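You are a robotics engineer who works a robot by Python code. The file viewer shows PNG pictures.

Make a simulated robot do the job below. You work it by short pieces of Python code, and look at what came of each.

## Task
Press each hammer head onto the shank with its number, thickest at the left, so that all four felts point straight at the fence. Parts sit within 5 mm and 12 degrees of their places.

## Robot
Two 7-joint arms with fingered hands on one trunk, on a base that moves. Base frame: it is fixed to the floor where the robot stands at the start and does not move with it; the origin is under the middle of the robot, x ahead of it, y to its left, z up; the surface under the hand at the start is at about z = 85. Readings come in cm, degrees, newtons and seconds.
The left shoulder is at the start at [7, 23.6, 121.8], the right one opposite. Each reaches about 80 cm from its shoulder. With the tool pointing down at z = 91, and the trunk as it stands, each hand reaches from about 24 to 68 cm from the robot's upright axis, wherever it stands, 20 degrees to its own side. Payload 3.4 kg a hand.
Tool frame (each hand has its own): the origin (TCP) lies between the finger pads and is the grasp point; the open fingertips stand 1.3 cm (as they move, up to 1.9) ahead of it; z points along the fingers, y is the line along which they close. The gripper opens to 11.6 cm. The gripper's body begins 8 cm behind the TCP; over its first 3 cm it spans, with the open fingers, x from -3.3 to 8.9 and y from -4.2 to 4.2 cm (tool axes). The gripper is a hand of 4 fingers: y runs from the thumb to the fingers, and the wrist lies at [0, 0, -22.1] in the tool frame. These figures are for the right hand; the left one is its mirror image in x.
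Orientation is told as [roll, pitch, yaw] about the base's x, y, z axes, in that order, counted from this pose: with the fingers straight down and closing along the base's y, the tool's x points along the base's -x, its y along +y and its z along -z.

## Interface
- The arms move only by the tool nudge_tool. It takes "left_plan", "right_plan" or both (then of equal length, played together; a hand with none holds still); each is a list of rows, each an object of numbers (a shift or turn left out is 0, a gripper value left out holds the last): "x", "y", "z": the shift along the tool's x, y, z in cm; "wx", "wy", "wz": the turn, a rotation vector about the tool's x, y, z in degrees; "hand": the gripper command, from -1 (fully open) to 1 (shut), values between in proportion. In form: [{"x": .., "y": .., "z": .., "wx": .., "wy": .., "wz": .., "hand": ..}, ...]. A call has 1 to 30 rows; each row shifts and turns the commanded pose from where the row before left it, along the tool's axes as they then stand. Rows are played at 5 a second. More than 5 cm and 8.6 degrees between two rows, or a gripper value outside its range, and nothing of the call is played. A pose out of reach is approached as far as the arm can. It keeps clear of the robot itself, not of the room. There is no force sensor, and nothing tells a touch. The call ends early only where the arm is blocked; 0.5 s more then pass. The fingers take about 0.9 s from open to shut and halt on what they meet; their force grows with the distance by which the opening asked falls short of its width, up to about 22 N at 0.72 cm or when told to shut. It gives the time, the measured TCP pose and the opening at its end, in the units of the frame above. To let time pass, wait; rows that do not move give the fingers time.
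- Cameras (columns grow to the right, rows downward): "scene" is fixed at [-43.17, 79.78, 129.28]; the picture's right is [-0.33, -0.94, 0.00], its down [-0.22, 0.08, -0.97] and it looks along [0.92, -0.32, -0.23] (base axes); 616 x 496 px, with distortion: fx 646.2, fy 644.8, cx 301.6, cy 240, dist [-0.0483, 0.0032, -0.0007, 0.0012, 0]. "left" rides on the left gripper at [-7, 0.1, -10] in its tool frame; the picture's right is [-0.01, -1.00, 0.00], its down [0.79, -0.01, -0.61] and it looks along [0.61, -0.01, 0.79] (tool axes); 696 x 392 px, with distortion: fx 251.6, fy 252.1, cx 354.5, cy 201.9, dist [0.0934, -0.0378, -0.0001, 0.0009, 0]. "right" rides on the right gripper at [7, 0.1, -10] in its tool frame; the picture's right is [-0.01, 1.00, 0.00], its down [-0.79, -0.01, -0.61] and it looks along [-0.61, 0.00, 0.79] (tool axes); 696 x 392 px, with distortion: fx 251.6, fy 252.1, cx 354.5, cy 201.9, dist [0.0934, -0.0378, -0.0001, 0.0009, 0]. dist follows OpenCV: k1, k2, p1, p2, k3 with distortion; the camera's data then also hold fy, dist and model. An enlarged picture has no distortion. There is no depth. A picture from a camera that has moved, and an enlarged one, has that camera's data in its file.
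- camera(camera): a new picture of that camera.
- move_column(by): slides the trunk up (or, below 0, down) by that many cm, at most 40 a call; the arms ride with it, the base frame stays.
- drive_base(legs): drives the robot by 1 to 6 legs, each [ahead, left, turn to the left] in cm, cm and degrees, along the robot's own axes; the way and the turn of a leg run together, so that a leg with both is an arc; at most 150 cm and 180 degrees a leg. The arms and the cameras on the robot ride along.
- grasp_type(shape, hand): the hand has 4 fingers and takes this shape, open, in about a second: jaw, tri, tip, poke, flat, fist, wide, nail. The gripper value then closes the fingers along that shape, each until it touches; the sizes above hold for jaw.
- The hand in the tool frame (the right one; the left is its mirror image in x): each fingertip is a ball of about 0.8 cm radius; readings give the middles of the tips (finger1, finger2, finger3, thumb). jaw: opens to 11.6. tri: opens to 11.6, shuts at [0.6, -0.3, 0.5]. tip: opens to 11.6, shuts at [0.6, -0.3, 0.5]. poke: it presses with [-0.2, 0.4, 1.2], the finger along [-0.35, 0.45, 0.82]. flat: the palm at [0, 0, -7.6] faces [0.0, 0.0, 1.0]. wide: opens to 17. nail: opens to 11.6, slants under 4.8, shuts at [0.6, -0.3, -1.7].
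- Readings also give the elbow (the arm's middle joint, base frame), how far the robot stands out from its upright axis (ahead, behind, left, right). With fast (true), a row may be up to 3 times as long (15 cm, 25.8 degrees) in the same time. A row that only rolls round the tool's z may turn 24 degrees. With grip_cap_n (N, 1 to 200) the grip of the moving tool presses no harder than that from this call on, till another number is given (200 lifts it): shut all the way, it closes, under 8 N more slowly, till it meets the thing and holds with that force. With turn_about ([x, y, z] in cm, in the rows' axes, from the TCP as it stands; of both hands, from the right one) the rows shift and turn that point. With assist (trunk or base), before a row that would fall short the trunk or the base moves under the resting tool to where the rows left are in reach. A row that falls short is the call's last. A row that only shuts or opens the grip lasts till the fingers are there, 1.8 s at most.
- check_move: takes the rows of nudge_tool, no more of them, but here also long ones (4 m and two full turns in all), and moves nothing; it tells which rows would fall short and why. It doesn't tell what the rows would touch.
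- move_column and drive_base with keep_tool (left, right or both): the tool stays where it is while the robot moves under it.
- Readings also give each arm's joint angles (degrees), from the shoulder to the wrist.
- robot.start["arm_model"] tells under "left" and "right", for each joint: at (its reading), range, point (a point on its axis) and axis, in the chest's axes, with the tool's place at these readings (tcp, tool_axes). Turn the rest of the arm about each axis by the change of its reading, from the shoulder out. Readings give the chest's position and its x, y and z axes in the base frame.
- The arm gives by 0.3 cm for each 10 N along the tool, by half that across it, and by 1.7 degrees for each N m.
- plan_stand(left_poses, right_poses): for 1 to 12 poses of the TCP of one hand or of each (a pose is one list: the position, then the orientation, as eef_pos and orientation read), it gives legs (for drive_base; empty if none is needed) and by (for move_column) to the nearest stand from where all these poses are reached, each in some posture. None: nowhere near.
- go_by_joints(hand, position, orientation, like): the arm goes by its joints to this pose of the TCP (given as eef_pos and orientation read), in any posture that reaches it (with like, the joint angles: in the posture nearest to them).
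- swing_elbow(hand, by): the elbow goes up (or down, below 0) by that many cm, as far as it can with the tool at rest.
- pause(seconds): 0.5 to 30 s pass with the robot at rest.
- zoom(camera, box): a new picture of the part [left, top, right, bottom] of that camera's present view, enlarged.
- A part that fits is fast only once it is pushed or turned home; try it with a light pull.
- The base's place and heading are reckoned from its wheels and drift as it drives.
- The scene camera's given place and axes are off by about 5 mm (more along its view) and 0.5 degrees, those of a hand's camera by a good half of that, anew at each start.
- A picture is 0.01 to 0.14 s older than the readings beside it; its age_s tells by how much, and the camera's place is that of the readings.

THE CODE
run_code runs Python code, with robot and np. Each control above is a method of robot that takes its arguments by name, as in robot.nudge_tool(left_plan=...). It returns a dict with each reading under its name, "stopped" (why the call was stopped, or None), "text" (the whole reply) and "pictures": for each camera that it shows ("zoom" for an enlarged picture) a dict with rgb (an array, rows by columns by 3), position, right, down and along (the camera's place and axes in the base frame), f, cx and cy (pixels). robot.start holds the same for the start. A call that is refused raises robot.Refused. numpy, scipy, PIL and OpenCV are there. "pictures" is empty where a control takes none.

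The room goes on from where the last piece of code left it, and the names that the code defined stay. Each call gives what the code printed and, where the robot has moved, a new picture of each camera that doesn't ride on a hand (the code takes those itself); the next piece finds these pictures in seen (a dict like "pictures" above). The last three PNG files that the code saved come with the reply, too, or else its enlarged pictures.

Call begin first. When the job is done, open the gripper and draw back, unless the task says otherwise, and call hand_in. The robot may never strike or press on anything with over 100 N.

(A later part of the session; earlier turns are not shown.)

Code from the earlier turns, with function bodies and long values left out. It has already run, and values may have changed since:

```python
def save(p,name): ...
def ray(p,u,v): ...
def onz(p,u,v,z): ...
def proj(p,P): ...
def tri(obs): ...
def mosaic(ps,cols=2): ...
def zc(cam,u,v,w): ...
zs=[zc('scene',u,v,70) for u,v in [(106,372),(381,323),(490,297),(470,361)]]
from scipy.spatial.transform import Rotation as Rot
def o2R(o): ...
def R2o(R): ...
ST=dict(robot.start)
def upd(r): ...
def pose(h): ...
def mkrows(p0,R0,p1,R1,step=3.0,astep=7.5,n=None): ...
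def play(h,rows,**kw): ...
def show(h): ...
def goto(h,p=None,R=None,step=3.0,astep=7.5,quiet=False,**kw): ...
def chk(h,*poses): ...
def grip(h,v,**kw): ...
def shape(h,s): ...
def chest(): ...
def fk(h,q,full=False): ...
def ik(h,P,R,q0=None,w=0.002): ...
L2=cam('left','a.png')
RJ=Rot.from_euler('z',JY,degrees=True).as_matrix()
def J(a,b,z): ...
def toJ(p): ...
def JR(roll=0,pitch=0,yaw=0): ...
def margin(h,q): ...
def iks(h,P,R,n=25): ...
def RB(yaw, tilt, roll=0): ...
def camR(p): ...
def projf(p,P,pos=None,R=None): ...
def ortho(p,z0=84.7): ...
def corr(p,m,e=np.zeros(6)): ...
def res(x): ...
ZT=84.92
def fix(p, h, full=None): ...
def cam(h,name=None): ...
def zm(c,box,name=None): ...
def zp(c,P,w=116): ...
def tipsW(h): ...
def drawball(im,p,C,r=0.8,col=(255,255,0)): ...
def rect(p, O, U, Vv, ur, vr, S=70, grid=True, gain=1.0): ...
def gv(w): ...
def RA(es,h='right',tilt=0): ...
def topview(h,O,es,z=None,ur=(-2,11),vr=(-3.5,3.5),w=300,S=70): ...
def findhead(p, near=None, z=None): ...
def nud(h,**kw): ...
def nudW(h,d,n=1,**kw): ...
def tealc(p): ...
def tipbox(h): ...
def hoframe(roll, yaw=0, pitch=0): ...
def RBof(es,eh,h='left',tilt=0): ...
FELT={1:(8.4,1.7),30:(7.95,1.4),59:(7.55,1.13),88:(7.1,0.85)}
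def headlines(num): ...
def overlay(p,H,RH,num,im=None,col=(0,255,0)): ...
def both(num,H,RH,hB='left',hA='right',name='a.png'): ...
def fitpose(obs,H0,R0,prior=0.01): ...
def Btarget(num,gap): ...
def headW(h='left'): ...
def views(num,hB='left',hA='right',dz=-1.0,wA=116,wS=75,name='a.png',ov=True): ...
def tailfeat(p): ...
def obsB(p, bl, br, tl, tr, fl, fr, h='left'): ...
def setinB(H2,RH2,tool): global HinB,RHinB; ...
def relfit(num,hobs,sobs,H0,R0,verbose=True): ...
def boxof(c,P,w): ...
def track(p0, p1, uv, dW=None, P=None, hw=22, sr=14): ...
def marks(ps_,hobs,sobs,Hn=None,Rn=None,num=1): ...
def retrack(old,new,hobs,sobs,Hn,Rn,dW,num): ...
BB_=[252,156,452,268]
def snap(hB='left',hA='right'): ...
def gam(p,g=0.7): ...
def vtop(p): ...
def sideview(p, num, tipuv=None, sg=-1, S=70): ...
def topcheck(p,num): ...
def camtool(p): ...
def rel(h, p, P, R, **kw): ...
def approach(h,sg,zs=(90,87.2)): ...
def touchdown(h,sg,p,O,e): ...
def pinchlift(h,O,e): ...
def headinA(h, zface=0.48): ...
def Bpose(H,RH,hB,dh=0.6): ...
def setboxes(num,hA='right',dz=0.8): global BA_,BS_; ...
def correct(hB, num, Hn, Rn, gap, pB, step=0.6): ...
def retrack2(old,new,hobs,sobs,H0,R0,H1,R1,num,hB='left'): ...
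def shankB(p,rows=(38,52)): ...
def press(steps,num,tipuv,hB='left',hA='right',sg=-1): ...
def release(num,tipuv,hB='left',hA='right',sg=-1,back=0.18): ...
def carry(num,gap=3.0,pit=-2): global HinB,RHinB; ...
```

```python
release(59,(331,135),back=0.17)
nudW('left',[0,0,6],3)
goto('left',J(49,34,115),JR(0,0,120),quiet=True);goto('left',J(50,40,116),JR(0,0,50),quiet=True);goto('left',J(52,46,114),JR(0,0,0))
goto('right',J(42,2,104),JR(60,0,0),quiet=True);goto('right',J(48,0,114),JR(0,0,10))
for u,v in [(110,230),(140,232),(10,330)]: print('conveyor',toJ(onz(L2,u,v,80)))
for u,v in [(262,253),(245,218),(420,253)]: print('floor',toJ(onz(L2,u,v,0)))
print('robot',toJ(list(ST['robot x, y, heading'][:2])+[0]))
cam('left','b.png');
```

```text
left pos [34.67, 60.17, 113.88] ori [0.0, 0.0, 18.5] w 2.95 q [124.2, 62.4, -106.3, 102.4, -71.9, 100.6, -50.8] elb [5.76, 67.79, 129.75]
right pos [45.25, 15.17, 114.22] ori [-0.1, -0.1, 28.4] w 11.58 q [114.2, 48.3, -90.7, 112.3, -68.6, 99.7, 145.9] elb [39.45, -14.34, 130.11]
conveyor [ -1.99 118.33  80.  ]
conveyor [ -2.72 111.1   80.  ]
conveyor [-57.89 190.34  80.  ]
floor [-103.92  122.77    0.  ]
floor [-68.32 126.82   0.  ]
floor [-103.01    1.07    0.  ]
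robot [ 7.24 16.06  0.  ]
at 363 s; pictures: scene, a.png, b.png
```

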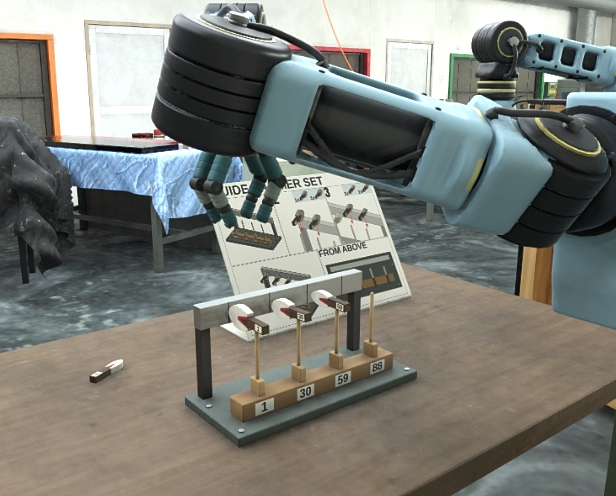

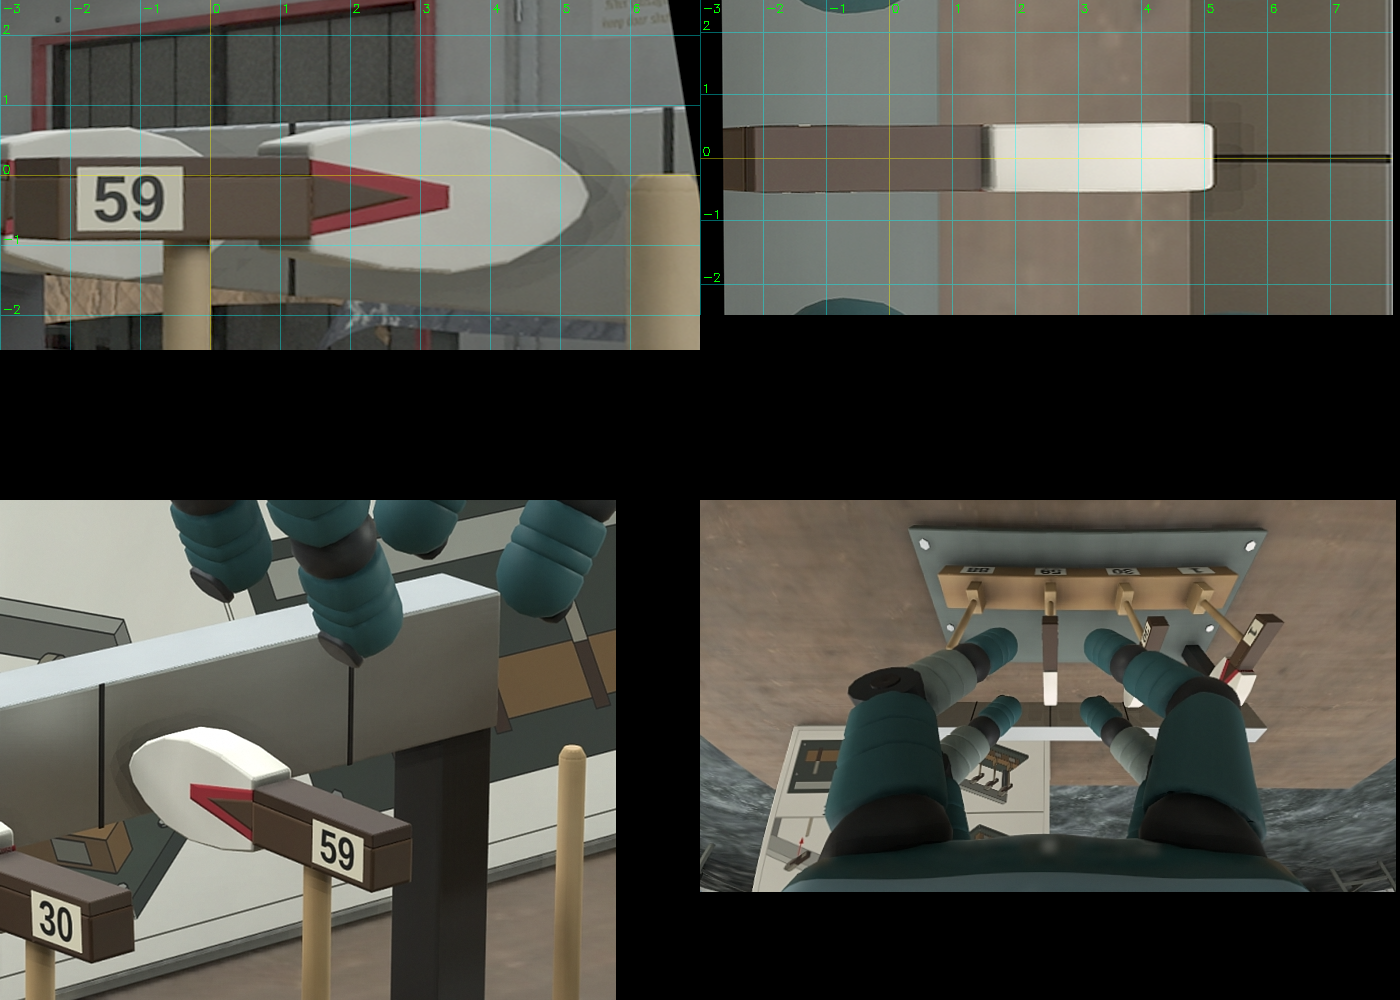

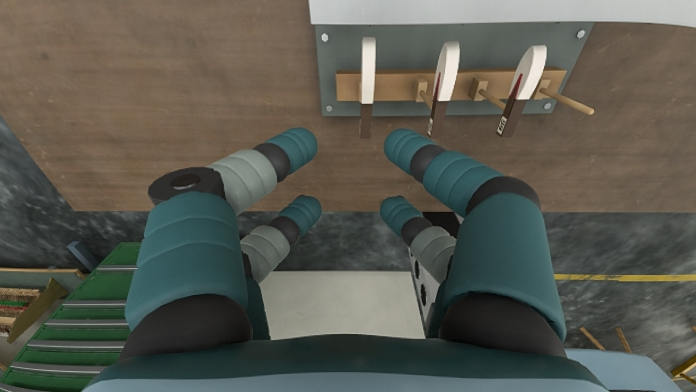

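```python
t0=ST['clock'];r=upd(robot.drive_base(legs=[[0,26,0]]));print(ST['clock']-t0,toJ(list(ST['robot x, y, heading'][:2])+[0]),ST['robot x, y, heading'])
for i in range(3):
    t0=ST['clock'];r=upd(robot.drive_base(legs=[[3,0,0]]));print(ST['clock']-t0,toJ(list(ST['robot x, y, heading'][:2])+[0]),r['text'][:80].replace('\n',' | '))
    if r.get('stopped'): break
show('left');show('right')
L5=cam('left','a.png');R5=cam('right','b.png')
```

```text
2.6999999999999886 [ 7.11 42.42  0.  ] [-6.64, 42.5, 19.0]
1.6999999999999886 [10.43 41.85  0.  ] clock: 366.9 | left_eef_pos: [28.98, 85.88, 113.94] | left_orientation: [-0.4, -0.1,
1.7000000000000455 [13.16 42.14  0.  ] clock: 368.6 | left_eef_pos: [31.82, 86.73, 114.02] | left_orientation: [-0.4, -0.1,
STOPPED: stopped in leg 1: the robot was blocked (the scanner: something stands in the base's way); the commanded pose is now the measured one
2.599999999999966 [15.37 42.11  0.  ] clock: 371.2 | left_eef_pos: [34.01, 87.59, 113.8] | left_orientation: [-0.4, 0.0, 1
left pos [34.01, 87.59, 113.8] ori [-0.4, 0.0, 18.6] w 2.95 q [124.1, 62.7, -106.2, 102.6, -71.7, 100.3, -50.7] elb [5.24, 95.34, 129.82]
right pos [44.79, 42.69, 114.17] ori [-0.5, -0.1, 28.7] w 11.58 q [114.3, 48.1, -90.7, 112.3, -68.7, 99.9, 146.0] elb [38.84, 13.15, 130.02]
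at 371 s; pictures: scene, a.png, b.png
```

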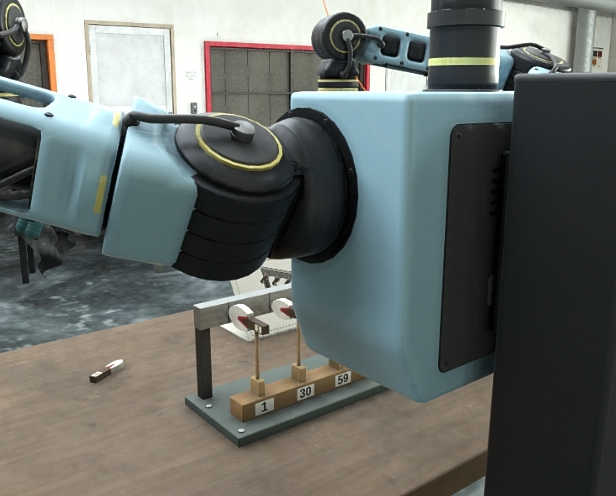

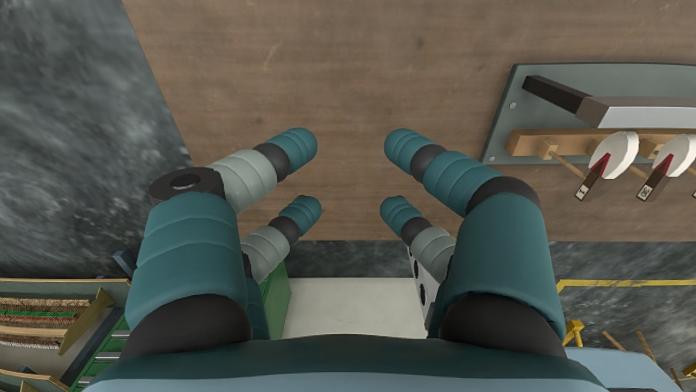

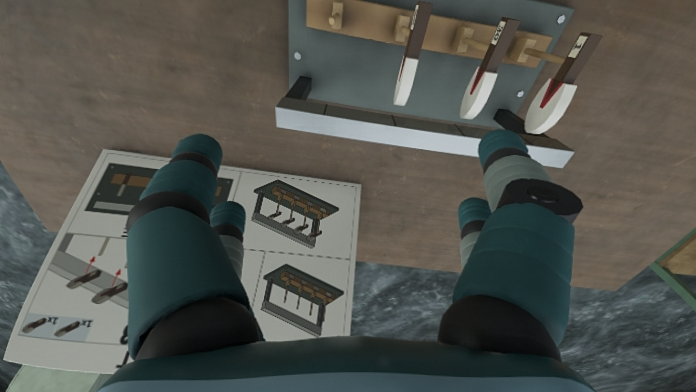

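```python
T88=onz(zs[0],185,288,ZT+1);F88=onz(zs[0],455,140,ZT+1);es=(F88-T88)/np.linalg.norm(F88-T88);print(toJ(T88),toJ(F88),toJ(es))
O8=T88+[0,-1.0,0]
G=O8+5.4*es;Rp=RA(es,'left');Pp=G+1.9*es;Pp[2]=96;print(toJ(Pp),R2o(Rp))
c=chk('left',(J(72,60,108),JR(0,0,-30)),(Pp,Rp),(Pp-[0,0,9.7],Rp))
q,e=ik('left',Pp-[0,0,9.7],Rp);print(q,e)
```

```text
[76.72 58.64 85.92] [79.92 52.25 85.92] [ 0.45 -0.89 -0.  ]
[79.67 51.17 96.  ] [  0.     0.   -44.98]
5 left hand would fall short: row 4, 5 (row 4: the arm is stretched; short by 2.2 cm and 4.0 degrees; no clear posture reaches the last pose from here; it does with the base 10.0 cm ahead and 0.0 to the left; it does with the tool turned by [0.0, -30.0, 0.0] degrees about the base axes; with assist the robot looks for a place from which the rows are in reach)
left fingertips at the last pose, as now bent (base frame): [[62.4, 73.9, 85.9], [59.8, 76.7, 85.9], [56.5, 73.4, 85.9], [59.2, 70.7, 85.9]]
[  78.18   -8.44 -107.68   11.49  -77.03   71.29 -133.64] 1.9640150749252676
at 371 s; pictures: scene
```

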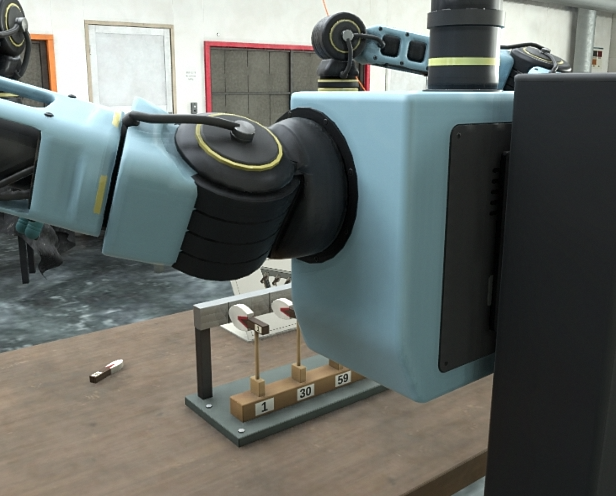

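```python
goto('right',J(46,10,118),quiet=True)
r=upd(robot.drive_base(legs=[[0,-11,0]]));print(toJ(list(ST['robot x, y, heading'][:2])+[0]),ST['robot x, y, heading'])
goto('left',J(66,56,120),JR(0,0,-40),quiet=True)
r=upd(robot.move_column(by=-10));show('left');show('right');print(ST['chest position'])
c=chk('left',(J(74,49,106),JR(0,0,-63)))
if 'every row' in c['text']: goto('left',J(74,49,106),JR(0,0,-63))
p=zp('left',J(78,54,86),140);O8,es=findhead(p,J(78,54,86));print(toJ(O8),toJ(es))
p,im=topview('left',O8,es,w=140);save(im,'a.png');cam('left','b.png')
G=O8+5.4*es;Rp=RA(es,'left');Pp=G+1.9*es;Pp[2]=95
c=chk('left',(Pp,Rp),(Pp-[0,0,8.7],Rp));print(ik('left',Pp-[0,0,8.7],Rp))
```

```text
[15.07 31.63  0.  ] [4.32, 34.77, 18.8]
left pos [44.87, 73.75, 109.95] ori [0.0, -0.1, -21.7] w 2.95 q [121.9, 42.5, -100.6, 80.0, -68.8, 104.8, -92.3] elb [16.43, 80.8, 123.04]
right pos [43.94, 13.79, 107.95] ori [-0.4, -0.1, 28.7] w 11.58 q [150.1, 84.8, -112.4, 127.7, -61.8, 115.7, 128.4] elb [30.93, -9.92, 115.84]
[4.69, 34.61, 112.09]
1 every row is in reach
left fingertips at the last pose, as now bent (base frame): [[57.7, 70.2, 105.3], [55.1, 72.9, 105.3], [51.8, 69.6, 105.3], [54.5, 66.9, 105.3]]
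left pos [54.71, 69.79, 105.65] ori [-0.2, 0.1, -44.5] w 2.95 q [111.6, 20.5, -99.4, 52.2, -72.8, 101.0, -121.5] elb [25.2, 73.91, 121.02]
[75.08 59.12 85.92] [ 0.47 -0.88  0.  ]
2 every row is in reach
left fingertips at the last pose, as now bent (base frame): [[61.0, 75.3, 86.0], [58.3, 78.0, 86.0], [55.1, 74.6, 86.0], [57.8, 72.0, 86.0]]
(array([  90.81,   15.49, -104.37,   35.32,  -77.8 ,   82.44, -133.24]), np.float64(0.001304309062357873))
at 381 s; pictures: scene, a.png, b.png
```

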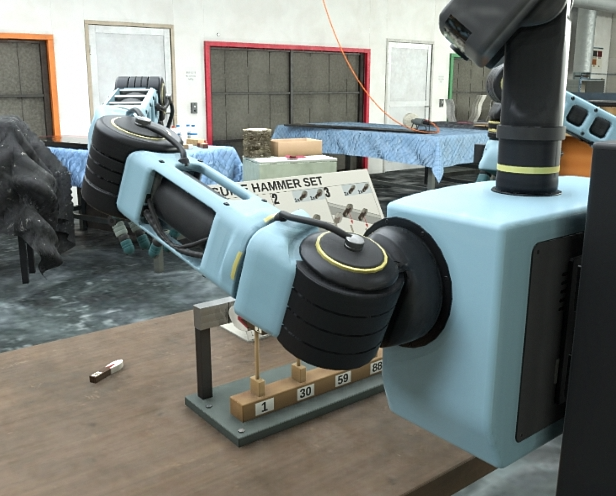

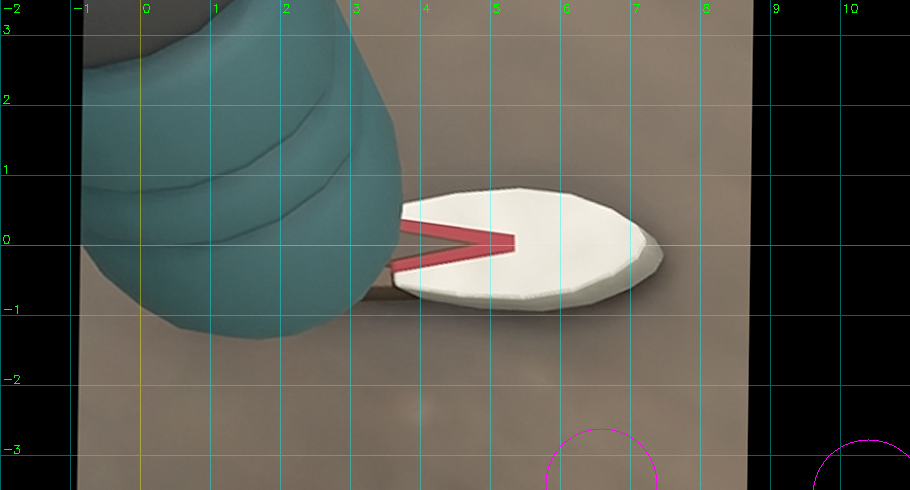

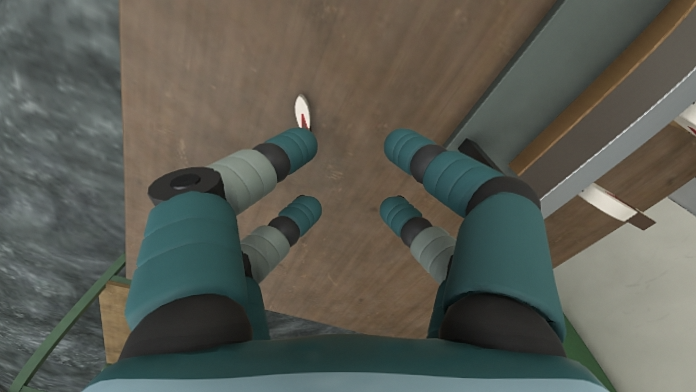

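```python
FELT[88]=(7.2,0.8)
grip('left',gv(3.2))
goto('left',Pp+[0,0,7],Rp,quiet=True);goto('left',Pp,Rp,step=1.5)
p,O8,es=approach('left',5.4)
p,O8,es=touchdown('left',5.4,p,O8,es)
save(mosaic([p,zp('scene',O8+5*es,90)]),'a.png');print(ST['left_fingertips'])
```

```text
left pos [58.06, 74.7, 95.01] ori [0.4, 0.0, -42.8] w 3.06 q [99.5, 17.1, -102.0, 38.6, -77.4, 90.9, -130.8] elb [27.03, 72.84, 115.7]
head tail in tool [7.39 0.05 1.33] [-1. -0. -0.] [57.94, 74.8, 87.15] [57.69 74.79 87.24]
left pos [57.82, 74.91, 86.44] ori [0.1, 0.1, -42.3] w 3.07 q [91.3, 17.8, -103.2, 39.8, -79.5, 82.6, -129.9] elb [27.2, 73.23, 111.89]
head tail in tool [7.16 0.02 0.47] [-1.  0. -0.] [57.71 75.02 86.38]
[[-1.9, 2.3, 0.53], [1.87, 2.37, 0.51], [1.91, -2.38, 0.55], [-1.97, -2.43, 0.53]]
at 388 s; pictures: scene, a.png
```

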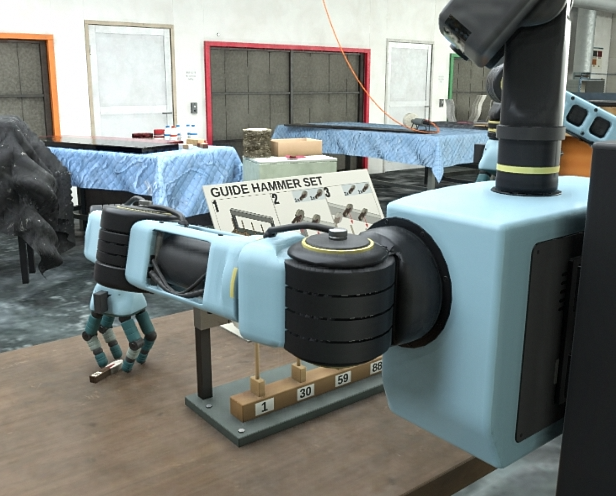

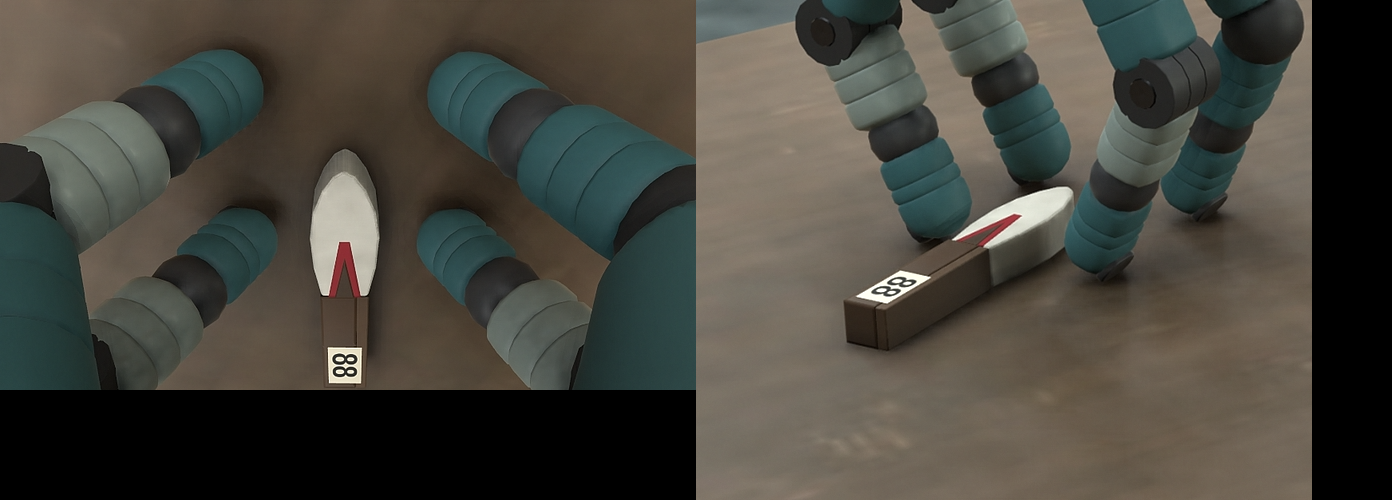

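```python
nud('left',x=-0.17,z=0.07);show('left')
pk=pinchlift('left',O8,es)
```

```text
left pos [57.85, 74.9, 86.4] ori [0.1, 0.1, -42.3] w 3.14 q [91.1, 17.3, -103.2, 39.0, -79.5, 82.6, -130.2] elb [27.43, 72.9, 111.68]
[[-1.92, 0.61, 0.44], [1.95, 1.35, 0.49], [1.94, -1.56, 0.51], [-1.85, -0.72, 0.38]] [58.0, 74.79, 86.43]
[[-1.92, 0.59, 0.3], [1.91, 1.26, 0.42], [1.89, -1.44, 0.45], [-1.81, -0.59, 0.36]] [57.91, 74.85, 88.75]
at 392 s; pictures: scene, a.png
```

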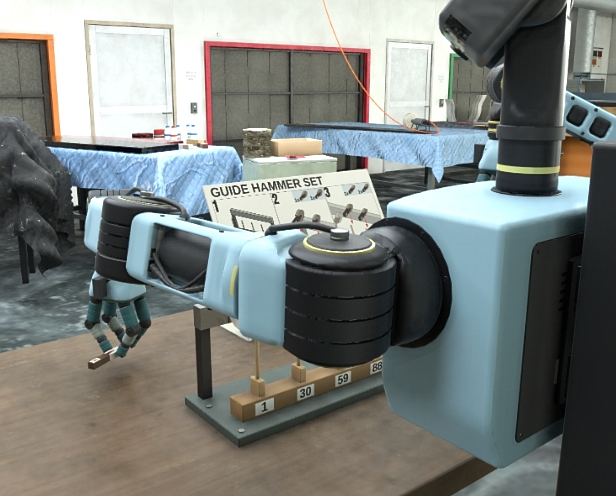

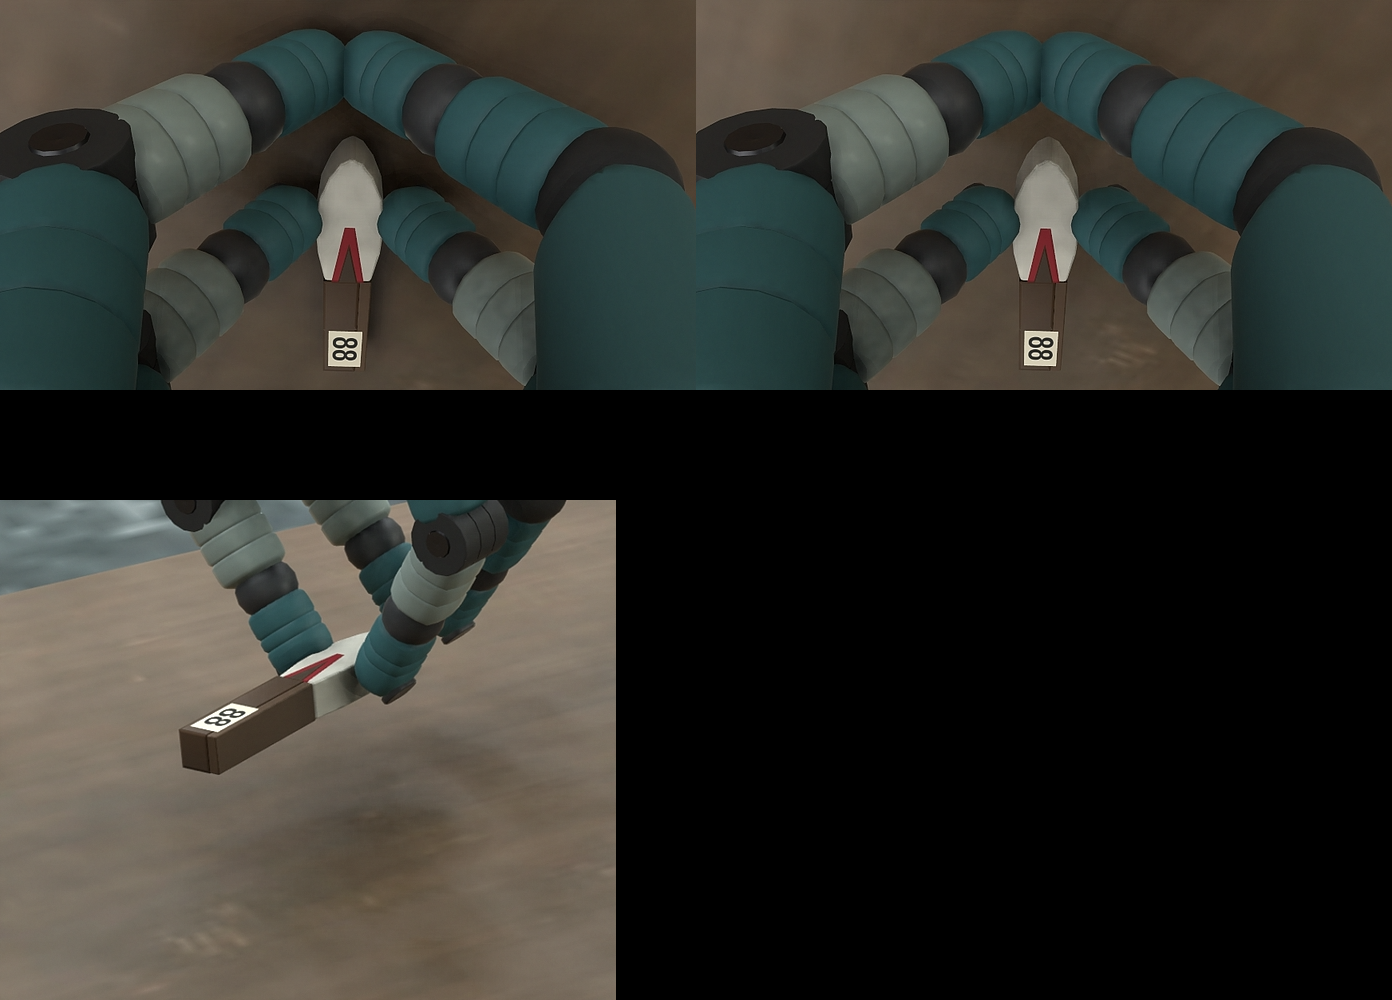

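```python
r=upd(robot.move_column(by=10));show('left')
goto('left',J(70,62,99),JR(0,0,-20),step=2,astep=5)
r=upd(robot.drive_base(legs=[[-6,0,0],[0,12,0]]));print(toJ(list(ST['robot x, y, heading'][:2])+[0]),ST['robot x, y, heading'])
show('left');show('right');print(toJ(pose('left')[0]),toJ(pose('right')[0]))
Ra=JR(-60,0,0);s_=-Ra[:,0];n_=-Ra[:,2];h_=np.cross(s_,n_);print(toJ(s_),toJ(h_),toJ(n_))
Hh=J(54,66,98);Pa=Hh+5.1*s_+1.0*n_
Pb,Rb=Bpose(Hh,np.c_[s_,h_,n_],'right')
print(ik('left',Pa,Ra),ik('right',Pb,Rb,[100,10,-100,80,-70,55,160]))
c=chk('left',(Pa,Ra));c=chk('right',(J(52,44,116),JR(10,0,10)),(Pb+7*h_,Rb),(Pb,Rb))
save(mosaic([pk,zc('left',352,200,300)]),'a.png')
```

```text
left pos [57.93, 74.79, 98.88] ori [-0.3, 0.0, -42.2] w 0.53 q [94.0, 17.3, -104.3, 39.2, -77.2, 84.6, -130.4] elb [27.23, 72.93, 123.17]
left pos [46.79, 81.08, 98.9] ori [0.0, -0.1, -1.6] w 0.53 q [101.0, 48.8, -108.0, 79.3, -81.1, 81.7, -81.7] elb [16.57, 83.52, 125.05]
[ 9.33 43.44  0.  ] [-4.86, 44.16, 18.8]
left pos [37.19, 90.51, 98.88] ori [0.2, -0.1, -1.4] w 0.53 q [101.0, 48.8, -108.0, 79.5, -81.3, 81.5, -81.6] elb [6.73, 92.6, 125.03]
right pos [34.35, 23.14, 117.99] ori [-0.4, -0.1, 28.7] w 11.58 q [148.0, 85.0, -110.3, 127.9, -61.9, 115.9, 128.6] elb [21.39, -0.33, 125.76]
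[63.86 74.14 98.88] [ 39.9   11.11 117.99]
[ 1. -0.  0.] [-0.   -0.5   0.87] [-0.    0.87  0.5 ]
(array([ 76.57,  63.31, -93.92,  76.86, -28.69,  70.14, -98.54]), np.float64(0.0010633606060896632)) (array([  94.33,   -7.34, -103.26,   71.58,  -73.6 ,   49.29,  164.47]), np.float64(0.0002936302782755384))
3 every row is in reach
left fingertips at the last pose, as now bent (base frame): [[36.8, 82.7, 97.8], [33.1, 81.8, 97.2], [33.6, 80.5, 99.6], [36.9, 82.1, 98.9]]
6 every row is in reach
right fingertips at the last pose, as now bent (base frame): [[25.0, 84.0, 101.4], [28.7, 85.2, 101.4], [32.3, 74.3, 94.8], [28.7, 73.1, 94.8]]
at 400 s; pictures: scene, a.png
```

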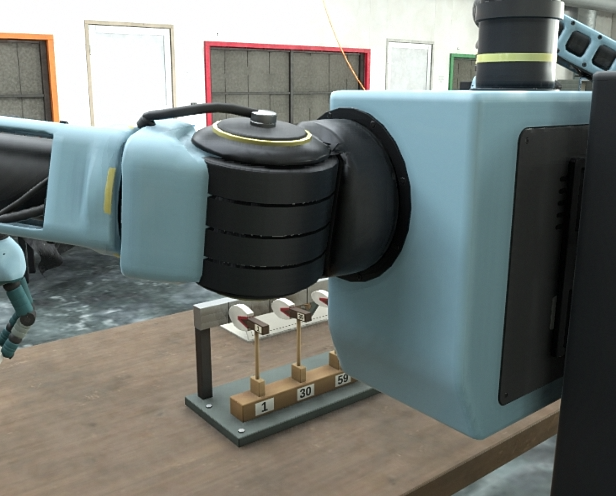

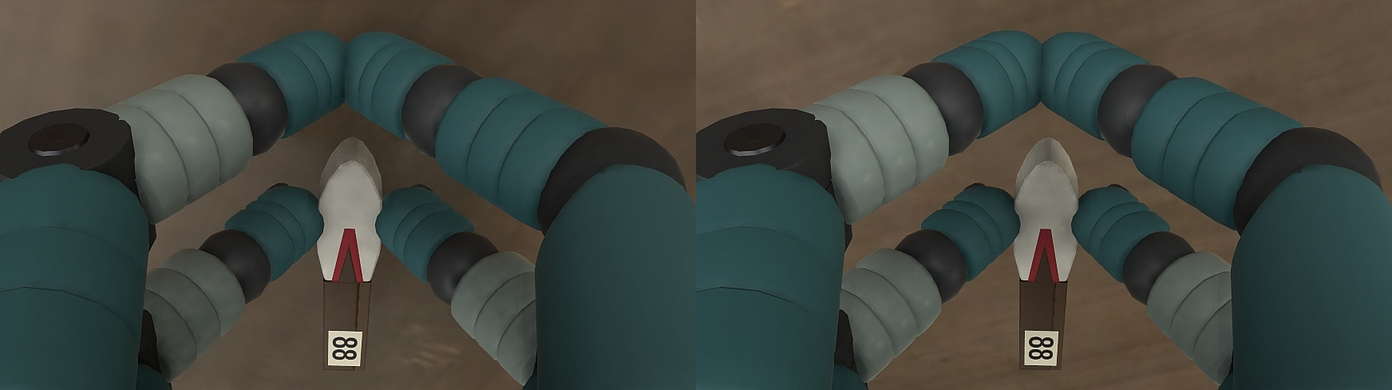

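```python
Ra=RJ@Rot.from_euler('z',10,degrees=True).as_matrix()@o2R([-60,0,0]);s_=-Ra[:,0];n_=-Ra[:,2];h_=np.cross(s_,n_)
Hh=J(54,66,98);Pa=Hh+5.1*s_+1.0*n_
c=chk('left',(Pa,Ra));goto('left',Pa,Ra,step=2,astep=5)
grip('right',gv(3.6))
H,RH,p=headinA('left',0.5)
Pb,Rb=Bpose(H,RH,'right')
c=chk('right',(J(52,44,116),JR(10,0,15)),(Pb+7*RH[:,1],Rb),(Pb,Rb))
if 'every row' in c['text']:
    goto('right',J(52,44,116),JR(10,0,15),quiet=True);goto('right',Pb+7*RH[:,1],Rb)
    H,RH,p=headinA('left',0.5)
    pl=zp('right',H+1.0*RH[:,0],170);pr=zp('left',H+1.0*RH[:,0],200)
    save(mosaic([overlay(pl,H,RH,88),overlay(pr,H,RH,88),pl,pr]),'a.png');cam('right','b.png')
```

```text
3 every row is in reach
left fingertips at the last pose, as now bent (base frame): [[36.2, 83.8, 97.8], [32.7, 82.2, 97.2], [33.4, 81.0, 99.6], [36.4, 83.2, 98.9]]
left pos [34.52, 82.98, 98.39] ori [-60.1, -0.2, 28.2] w 0.53 q [74.2, 71.2, -92.0, 87.2, -29.4, 59.1, -93.3] elb [-3.67, 95.72, 118.86]
tail in tool [7.46 0.04 0.5 ] [-1.   -0.04  0.  ]
6 every row is in reach
right fingertips at the last pose, as now bent (base frame): [[25.9, 80.0, 99.4], [29.2, 81.7, 99.5], [31.4, 77.8, 96.9], [28.0, 76.0, 96.8]]
right pos [30.19, 75.32, 104.73] ori [29.7, -1.9, 27.1] w 3.52 q [108.0, 0.3, -107.1, 79.8, -55.9, 49.8, 149.7] elb [33.33, 34.69, 129.8]
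tail in tool [7.46 0.05 0.5 ] [-1.   -0.04 -0.  ]
at 411 s; pictures: scene, a.png, b.png
```

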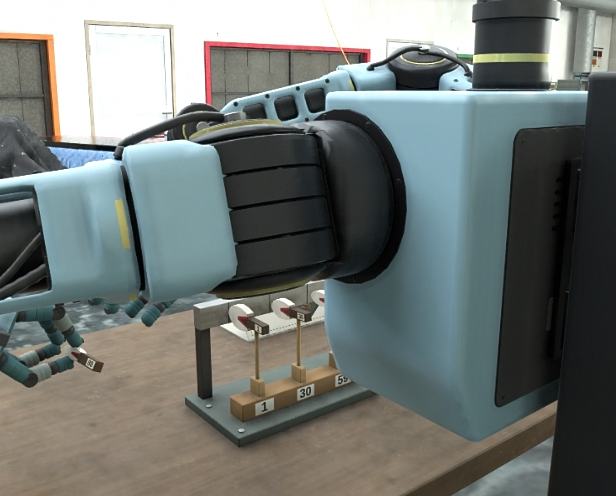

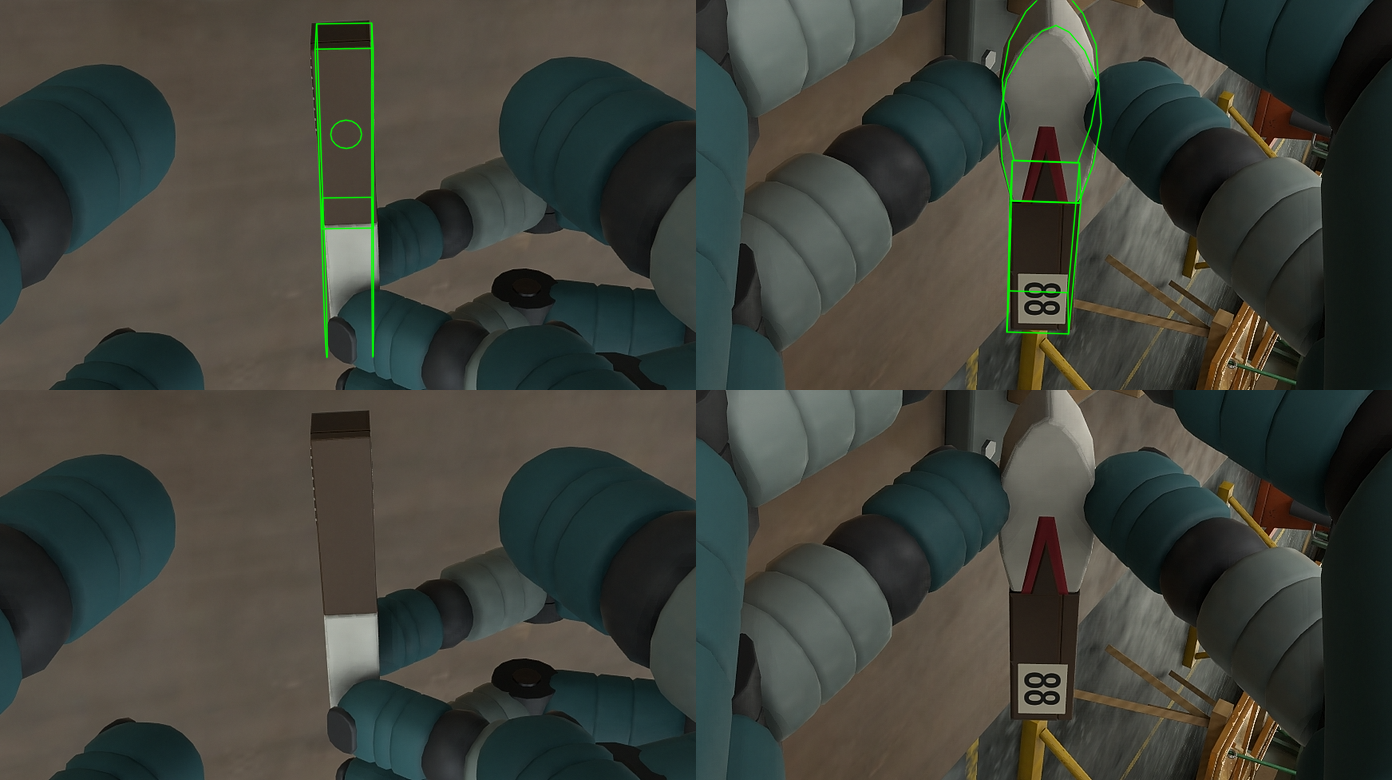

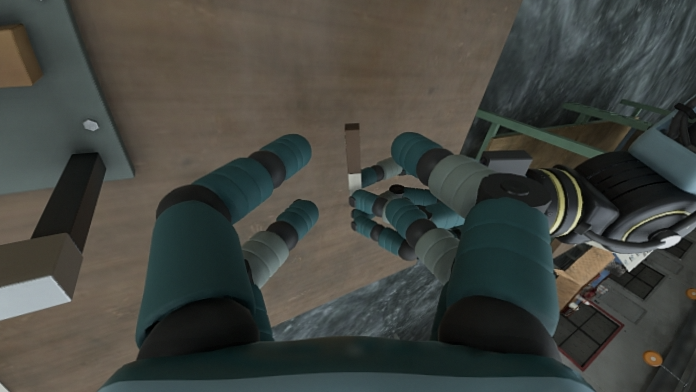

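```python
Pb,Rb=Bpose(H,RH,'right',0.55)
goto('right',Pb+2.5*RH[:,1],Rb,step=1.2,quiet=True)
goto('right',Pb,Rb,step=0.7)
grip('right',gv(1.9))
H,RH,p=headinA('left',0.5)
pl=zm('right',BB_);pr=zp('left',H+1.0*RH[:,0],200);t,R=camtool(pl);print('hole in B',R.T@(H-t));print((tipsW('right')-H)@RH)
save(mosaic([overlay(pl,H,RH,88),overlay(pr,H,RH,88),gam(pl),gam(pr)]),'a.png')
```

```text
right pos [28.87, 78.6, 98.7] ori [30.0, -2.2, 27.2] w 3.52 q [100.9, -8.2, -110.7, 71.3, -58.2, 45.1, 148.6] elb [32.21, 38.84, 126.2]
tail in tool [ 7.04 -0.87  0.5 ] [-0.99  0.14 -0.  ]
hole in B [-2.04  0.1   0.28]
[[-3.94 -0.9   1.72]
 [-0.17 -0.23  1.72]
 [-0.21 -0.34 -1.76]
 [-3.97 -0.89 -1.74]]
at 415 s; pictures: scene, a.png
```

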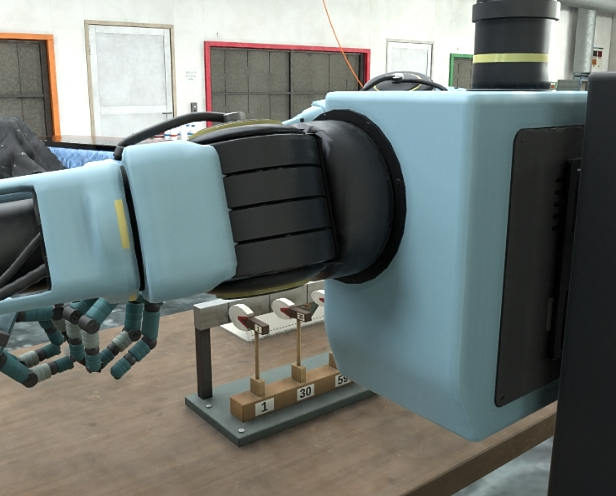

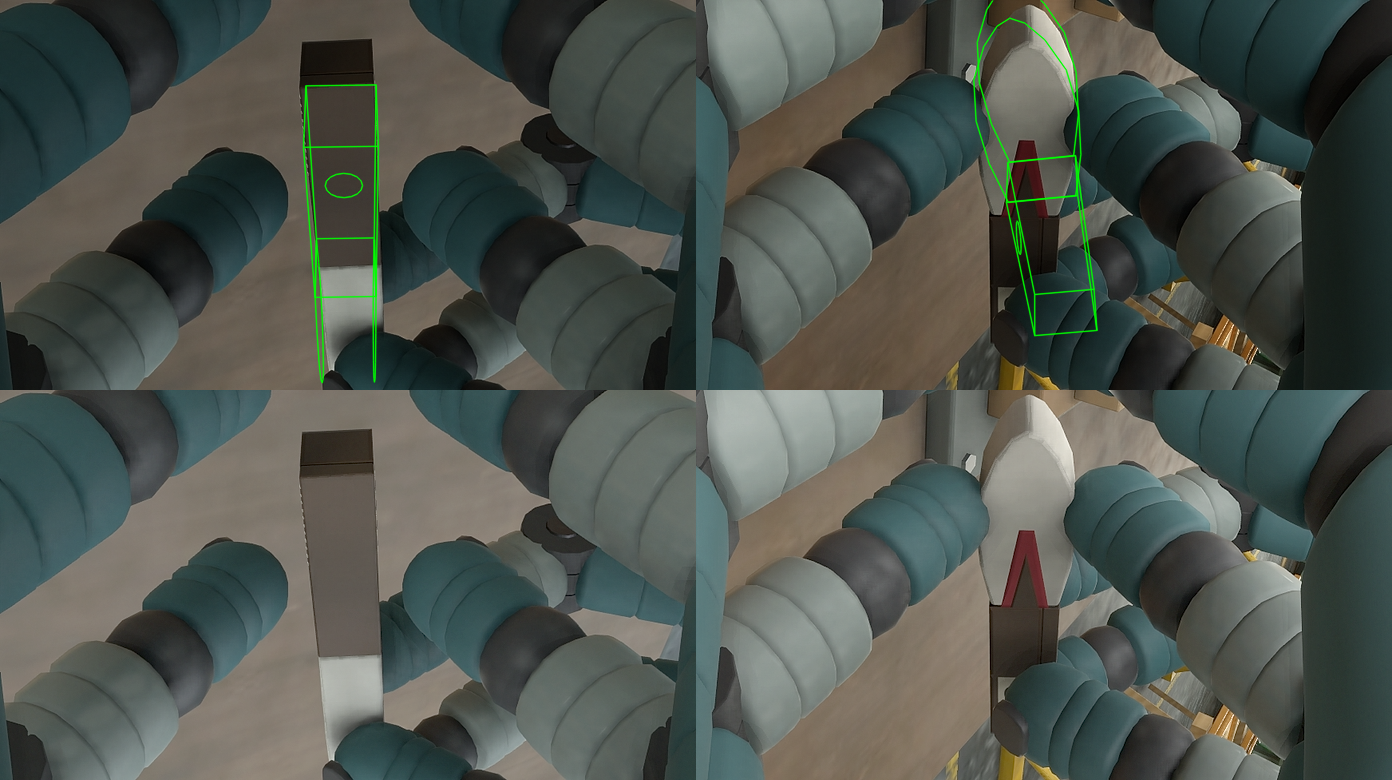

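```python
obs=obsB(pl,(302,42),(372,39),(300,87),(375,84),(316,267),(380,265))+[(pr,(5.4,-.12,.5),(323,141)),(pr,(5.4,.12,.5),(338,141)),(pr,(3.6,-.4,.5),(308,216)),(pr,(3.6,.4,.5),(351,216)),(pr,(3.6,-.6,.5),(294,217)),(pr,(3.6,.6,.5),(362,217))]
t,R=camtool(pl)
H,RH=fitpose(obs,t+R@[-1.9,0,.55],np.c_[-R[:,0],-R[:,2],R[:,1]]);print(R.T@(H-t),R.T@RH,np.linalg.det(RH))
print((tipsW('right')-H)@RH)
im=pl['rgb'].copy()
for C in t+np.array(ST['right_fingertips'])@R.T: drawball(im,pl,C)
save(mosaic([overlay(pl,H,RH,88,im),overlay(pr,H,RH,88)]),'a.png')
```

```text
res [ 1. -2. -1. -2.  0.  0. -2.  0.  3.  1.  0.  1. -1. -3. -1. -3. -2.  1.
  2.  1.  0.  0.  3.  0.]
[-1.66  0.12  0.72] [[-1.   -0.04  0.03]
 [ 0.03  0.    1.  ]
 [ 0.04 -1.    0.  ]] -0.9999999999999993
[[-3.61  0.1   1.81]
 [ 0.22  0.25  1.69]
 [ 0.04  0.15 -1.79]
 [-3.75  0.12 -1.64]]
at 415 s; pictures: a.png
```

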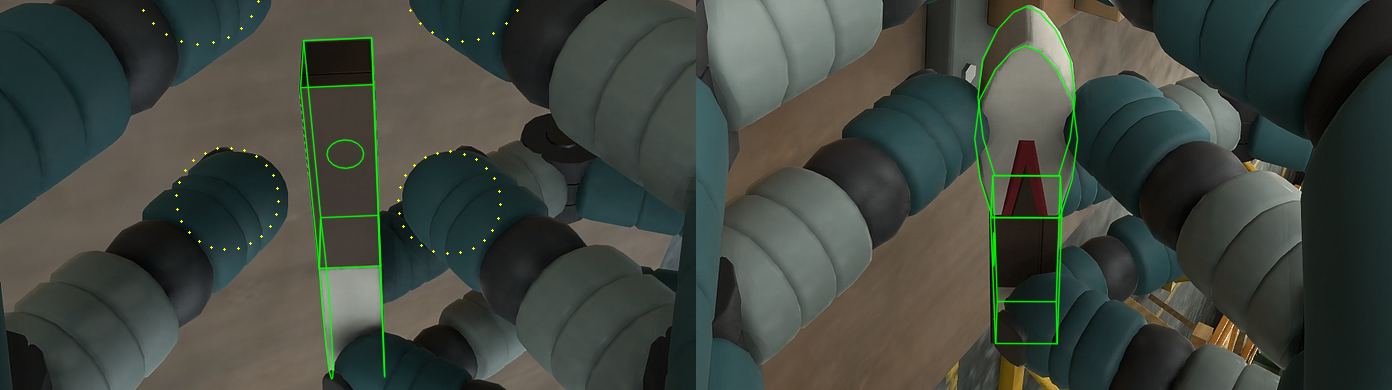

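```python
nud('right',x=0.28,z=0.1,wz=-1.5,turn_about=[-1.9,0,0.5])
p0=zm('right',BB_)
grip('right',1.0,grip_cap_n=10);upd(robot.pause(seconds=0.5));grip('right',1.0,grip_cap_n=200);print(ST['right_fingertips'])
p1=zm('right',BB_)
w=ST['right_fingertips'][1][1]-ST['right_fingertips'][2][1]
if 1.7<w<2.7:
    grip('left',gv(3.2));upd(robot.pause(seconds=0.5))
    play('left',[dict(z=-1.0,x=-0.3)]*3+[dict(z=-1.5,x=-0.5)]*2)
p2=zm('right',BB_);pr=zp('left',H+1.5*RH[:,0],200)
save(mosaic([p0,p1,p2,overlay(pr,H,RH,88)]),'a.png')
```

```text
[[1.91, 0.59, 0.35], [-1.9, 1.03, 0.42], [-1.92, -1.0, 0.46], [1.86, -0.36, 0.29]]
at 422 s; pictures: scene, a.png
```

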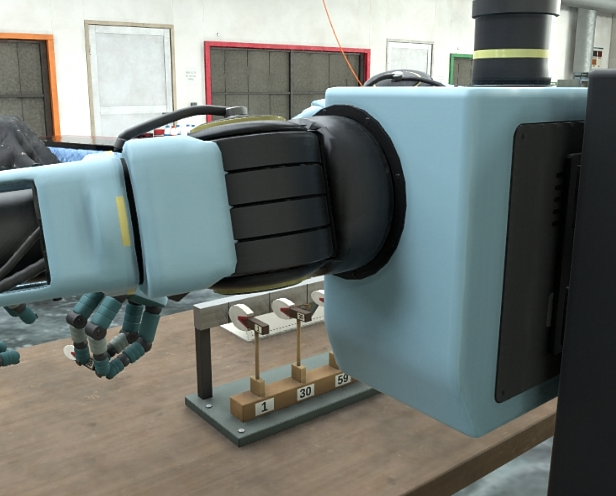

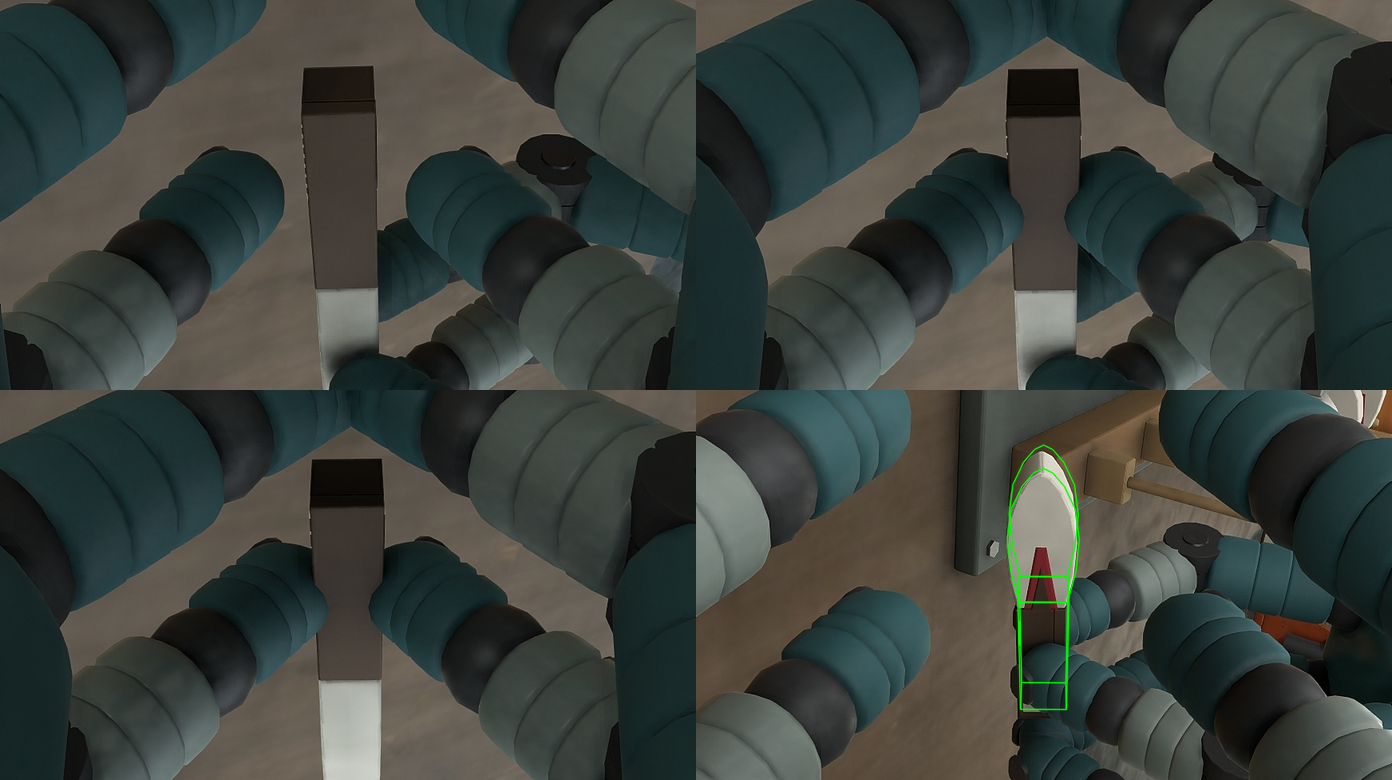

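```python
pl_=pose('left');goto('left',pl_[0]-5*pl_[1][:,2],quiet=True);grip('left',-1)
HinB=np.array([-1.95,0,0.6]);RHinB=Rot.from_euler('y',3,degrees=True).as_matrix()@np.c_[[-1,0,0],[0,0,-1],[0,1,0]]
Pt,Rt=Btarget(88,7);print(toJ(Pt),R2o(Rt))
way=[(J(52,59,110),JR(20,0,10)),(J(50,42,112),JR(0,0,5)),(Pt+[0,0,4],Rt)]
c=chk('right',*way,Btarget(88,-1.5))
if 'every row' in c['text']:
    for P,R in way: goto('right',P,R,step=2.5,astep=6,quiet=True)
    goto('right',Pt,Rt,step=1.5)
def RL(roll,yaw): return RJ@Rot.from_euler('x',roll,degrees=True).as_matrix()@o2R([0,0,yaw])
wayL=[(J(50,72,106),RL(-60,60)),(J(44,68,105),RL(-65,120)),(J(40,62,102),RL(-72,180)),(J(38.5,40,97.3),RL(-80,180))]
c=chk('left',*wayL)
q=None
for P,R in wayL:
    q,e=ik('left',P,R,q);print(q.round(0),round(e,2),[toJ(p).round(0) for p in fk('left',q,True)[2][3:6]])
cam('right','a.png');
```

```text
[ 48.46  23.75 107.21] [-0.   -3.   18.69]
6 every row is in reach
right fingertips at the last pose, as now bent (base frame): [[36.7, 37.8, 98.1], [40.1, 39.4, 98.4], [40.8, 37.5, 98.4], [37.0, 36.9, 98.2]]
right pos [38.49, 37.54, 107.15] ori [0.0, -2.7, 18.7] w 0.05 q [137.9, 55.1, -127.4, 125.4, -69.1, 77.9, 150.1] elb [28.6, 8.5, 133.9]
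10 every row is in reach
left fingertips at the last pose, as now bent (base frame): [[22.6, 48.0, 103.8], [26.2, 49.2, 103.8], [25.5, 51.4, 90.8], [22.0, 50.2, 90.8]]
[ 81.  87. -89.  99. -31.  76. -31.] 0.0 [array([ 20.,  94., 121.]), array([ 30.,  95., 120.]), array([ 50.,  91., 117.])]
[ 75.  97. -90. 115. -26.  68.  24.] 0.0 [array([ 15.,  94., 122.]), array([ 25.,  94., 119.]), array([ 44.,  88., 114.])]
[ 66.  97. -94. 125. -20.  56.  72.] 0.0 [array([ 15.,  94., 122.]), array([ 24.,  93., 117.]), array([ 40.,  83., 109.])]
[ 51.  58. -94. 127. -21.  16.  67.] 0.0 [array([ 29.,  89., 111.]), array([ 33.,  81., 107.]), array([ 39.,  62., 101.])]
at 432 s; pictures: scene, a.png
```

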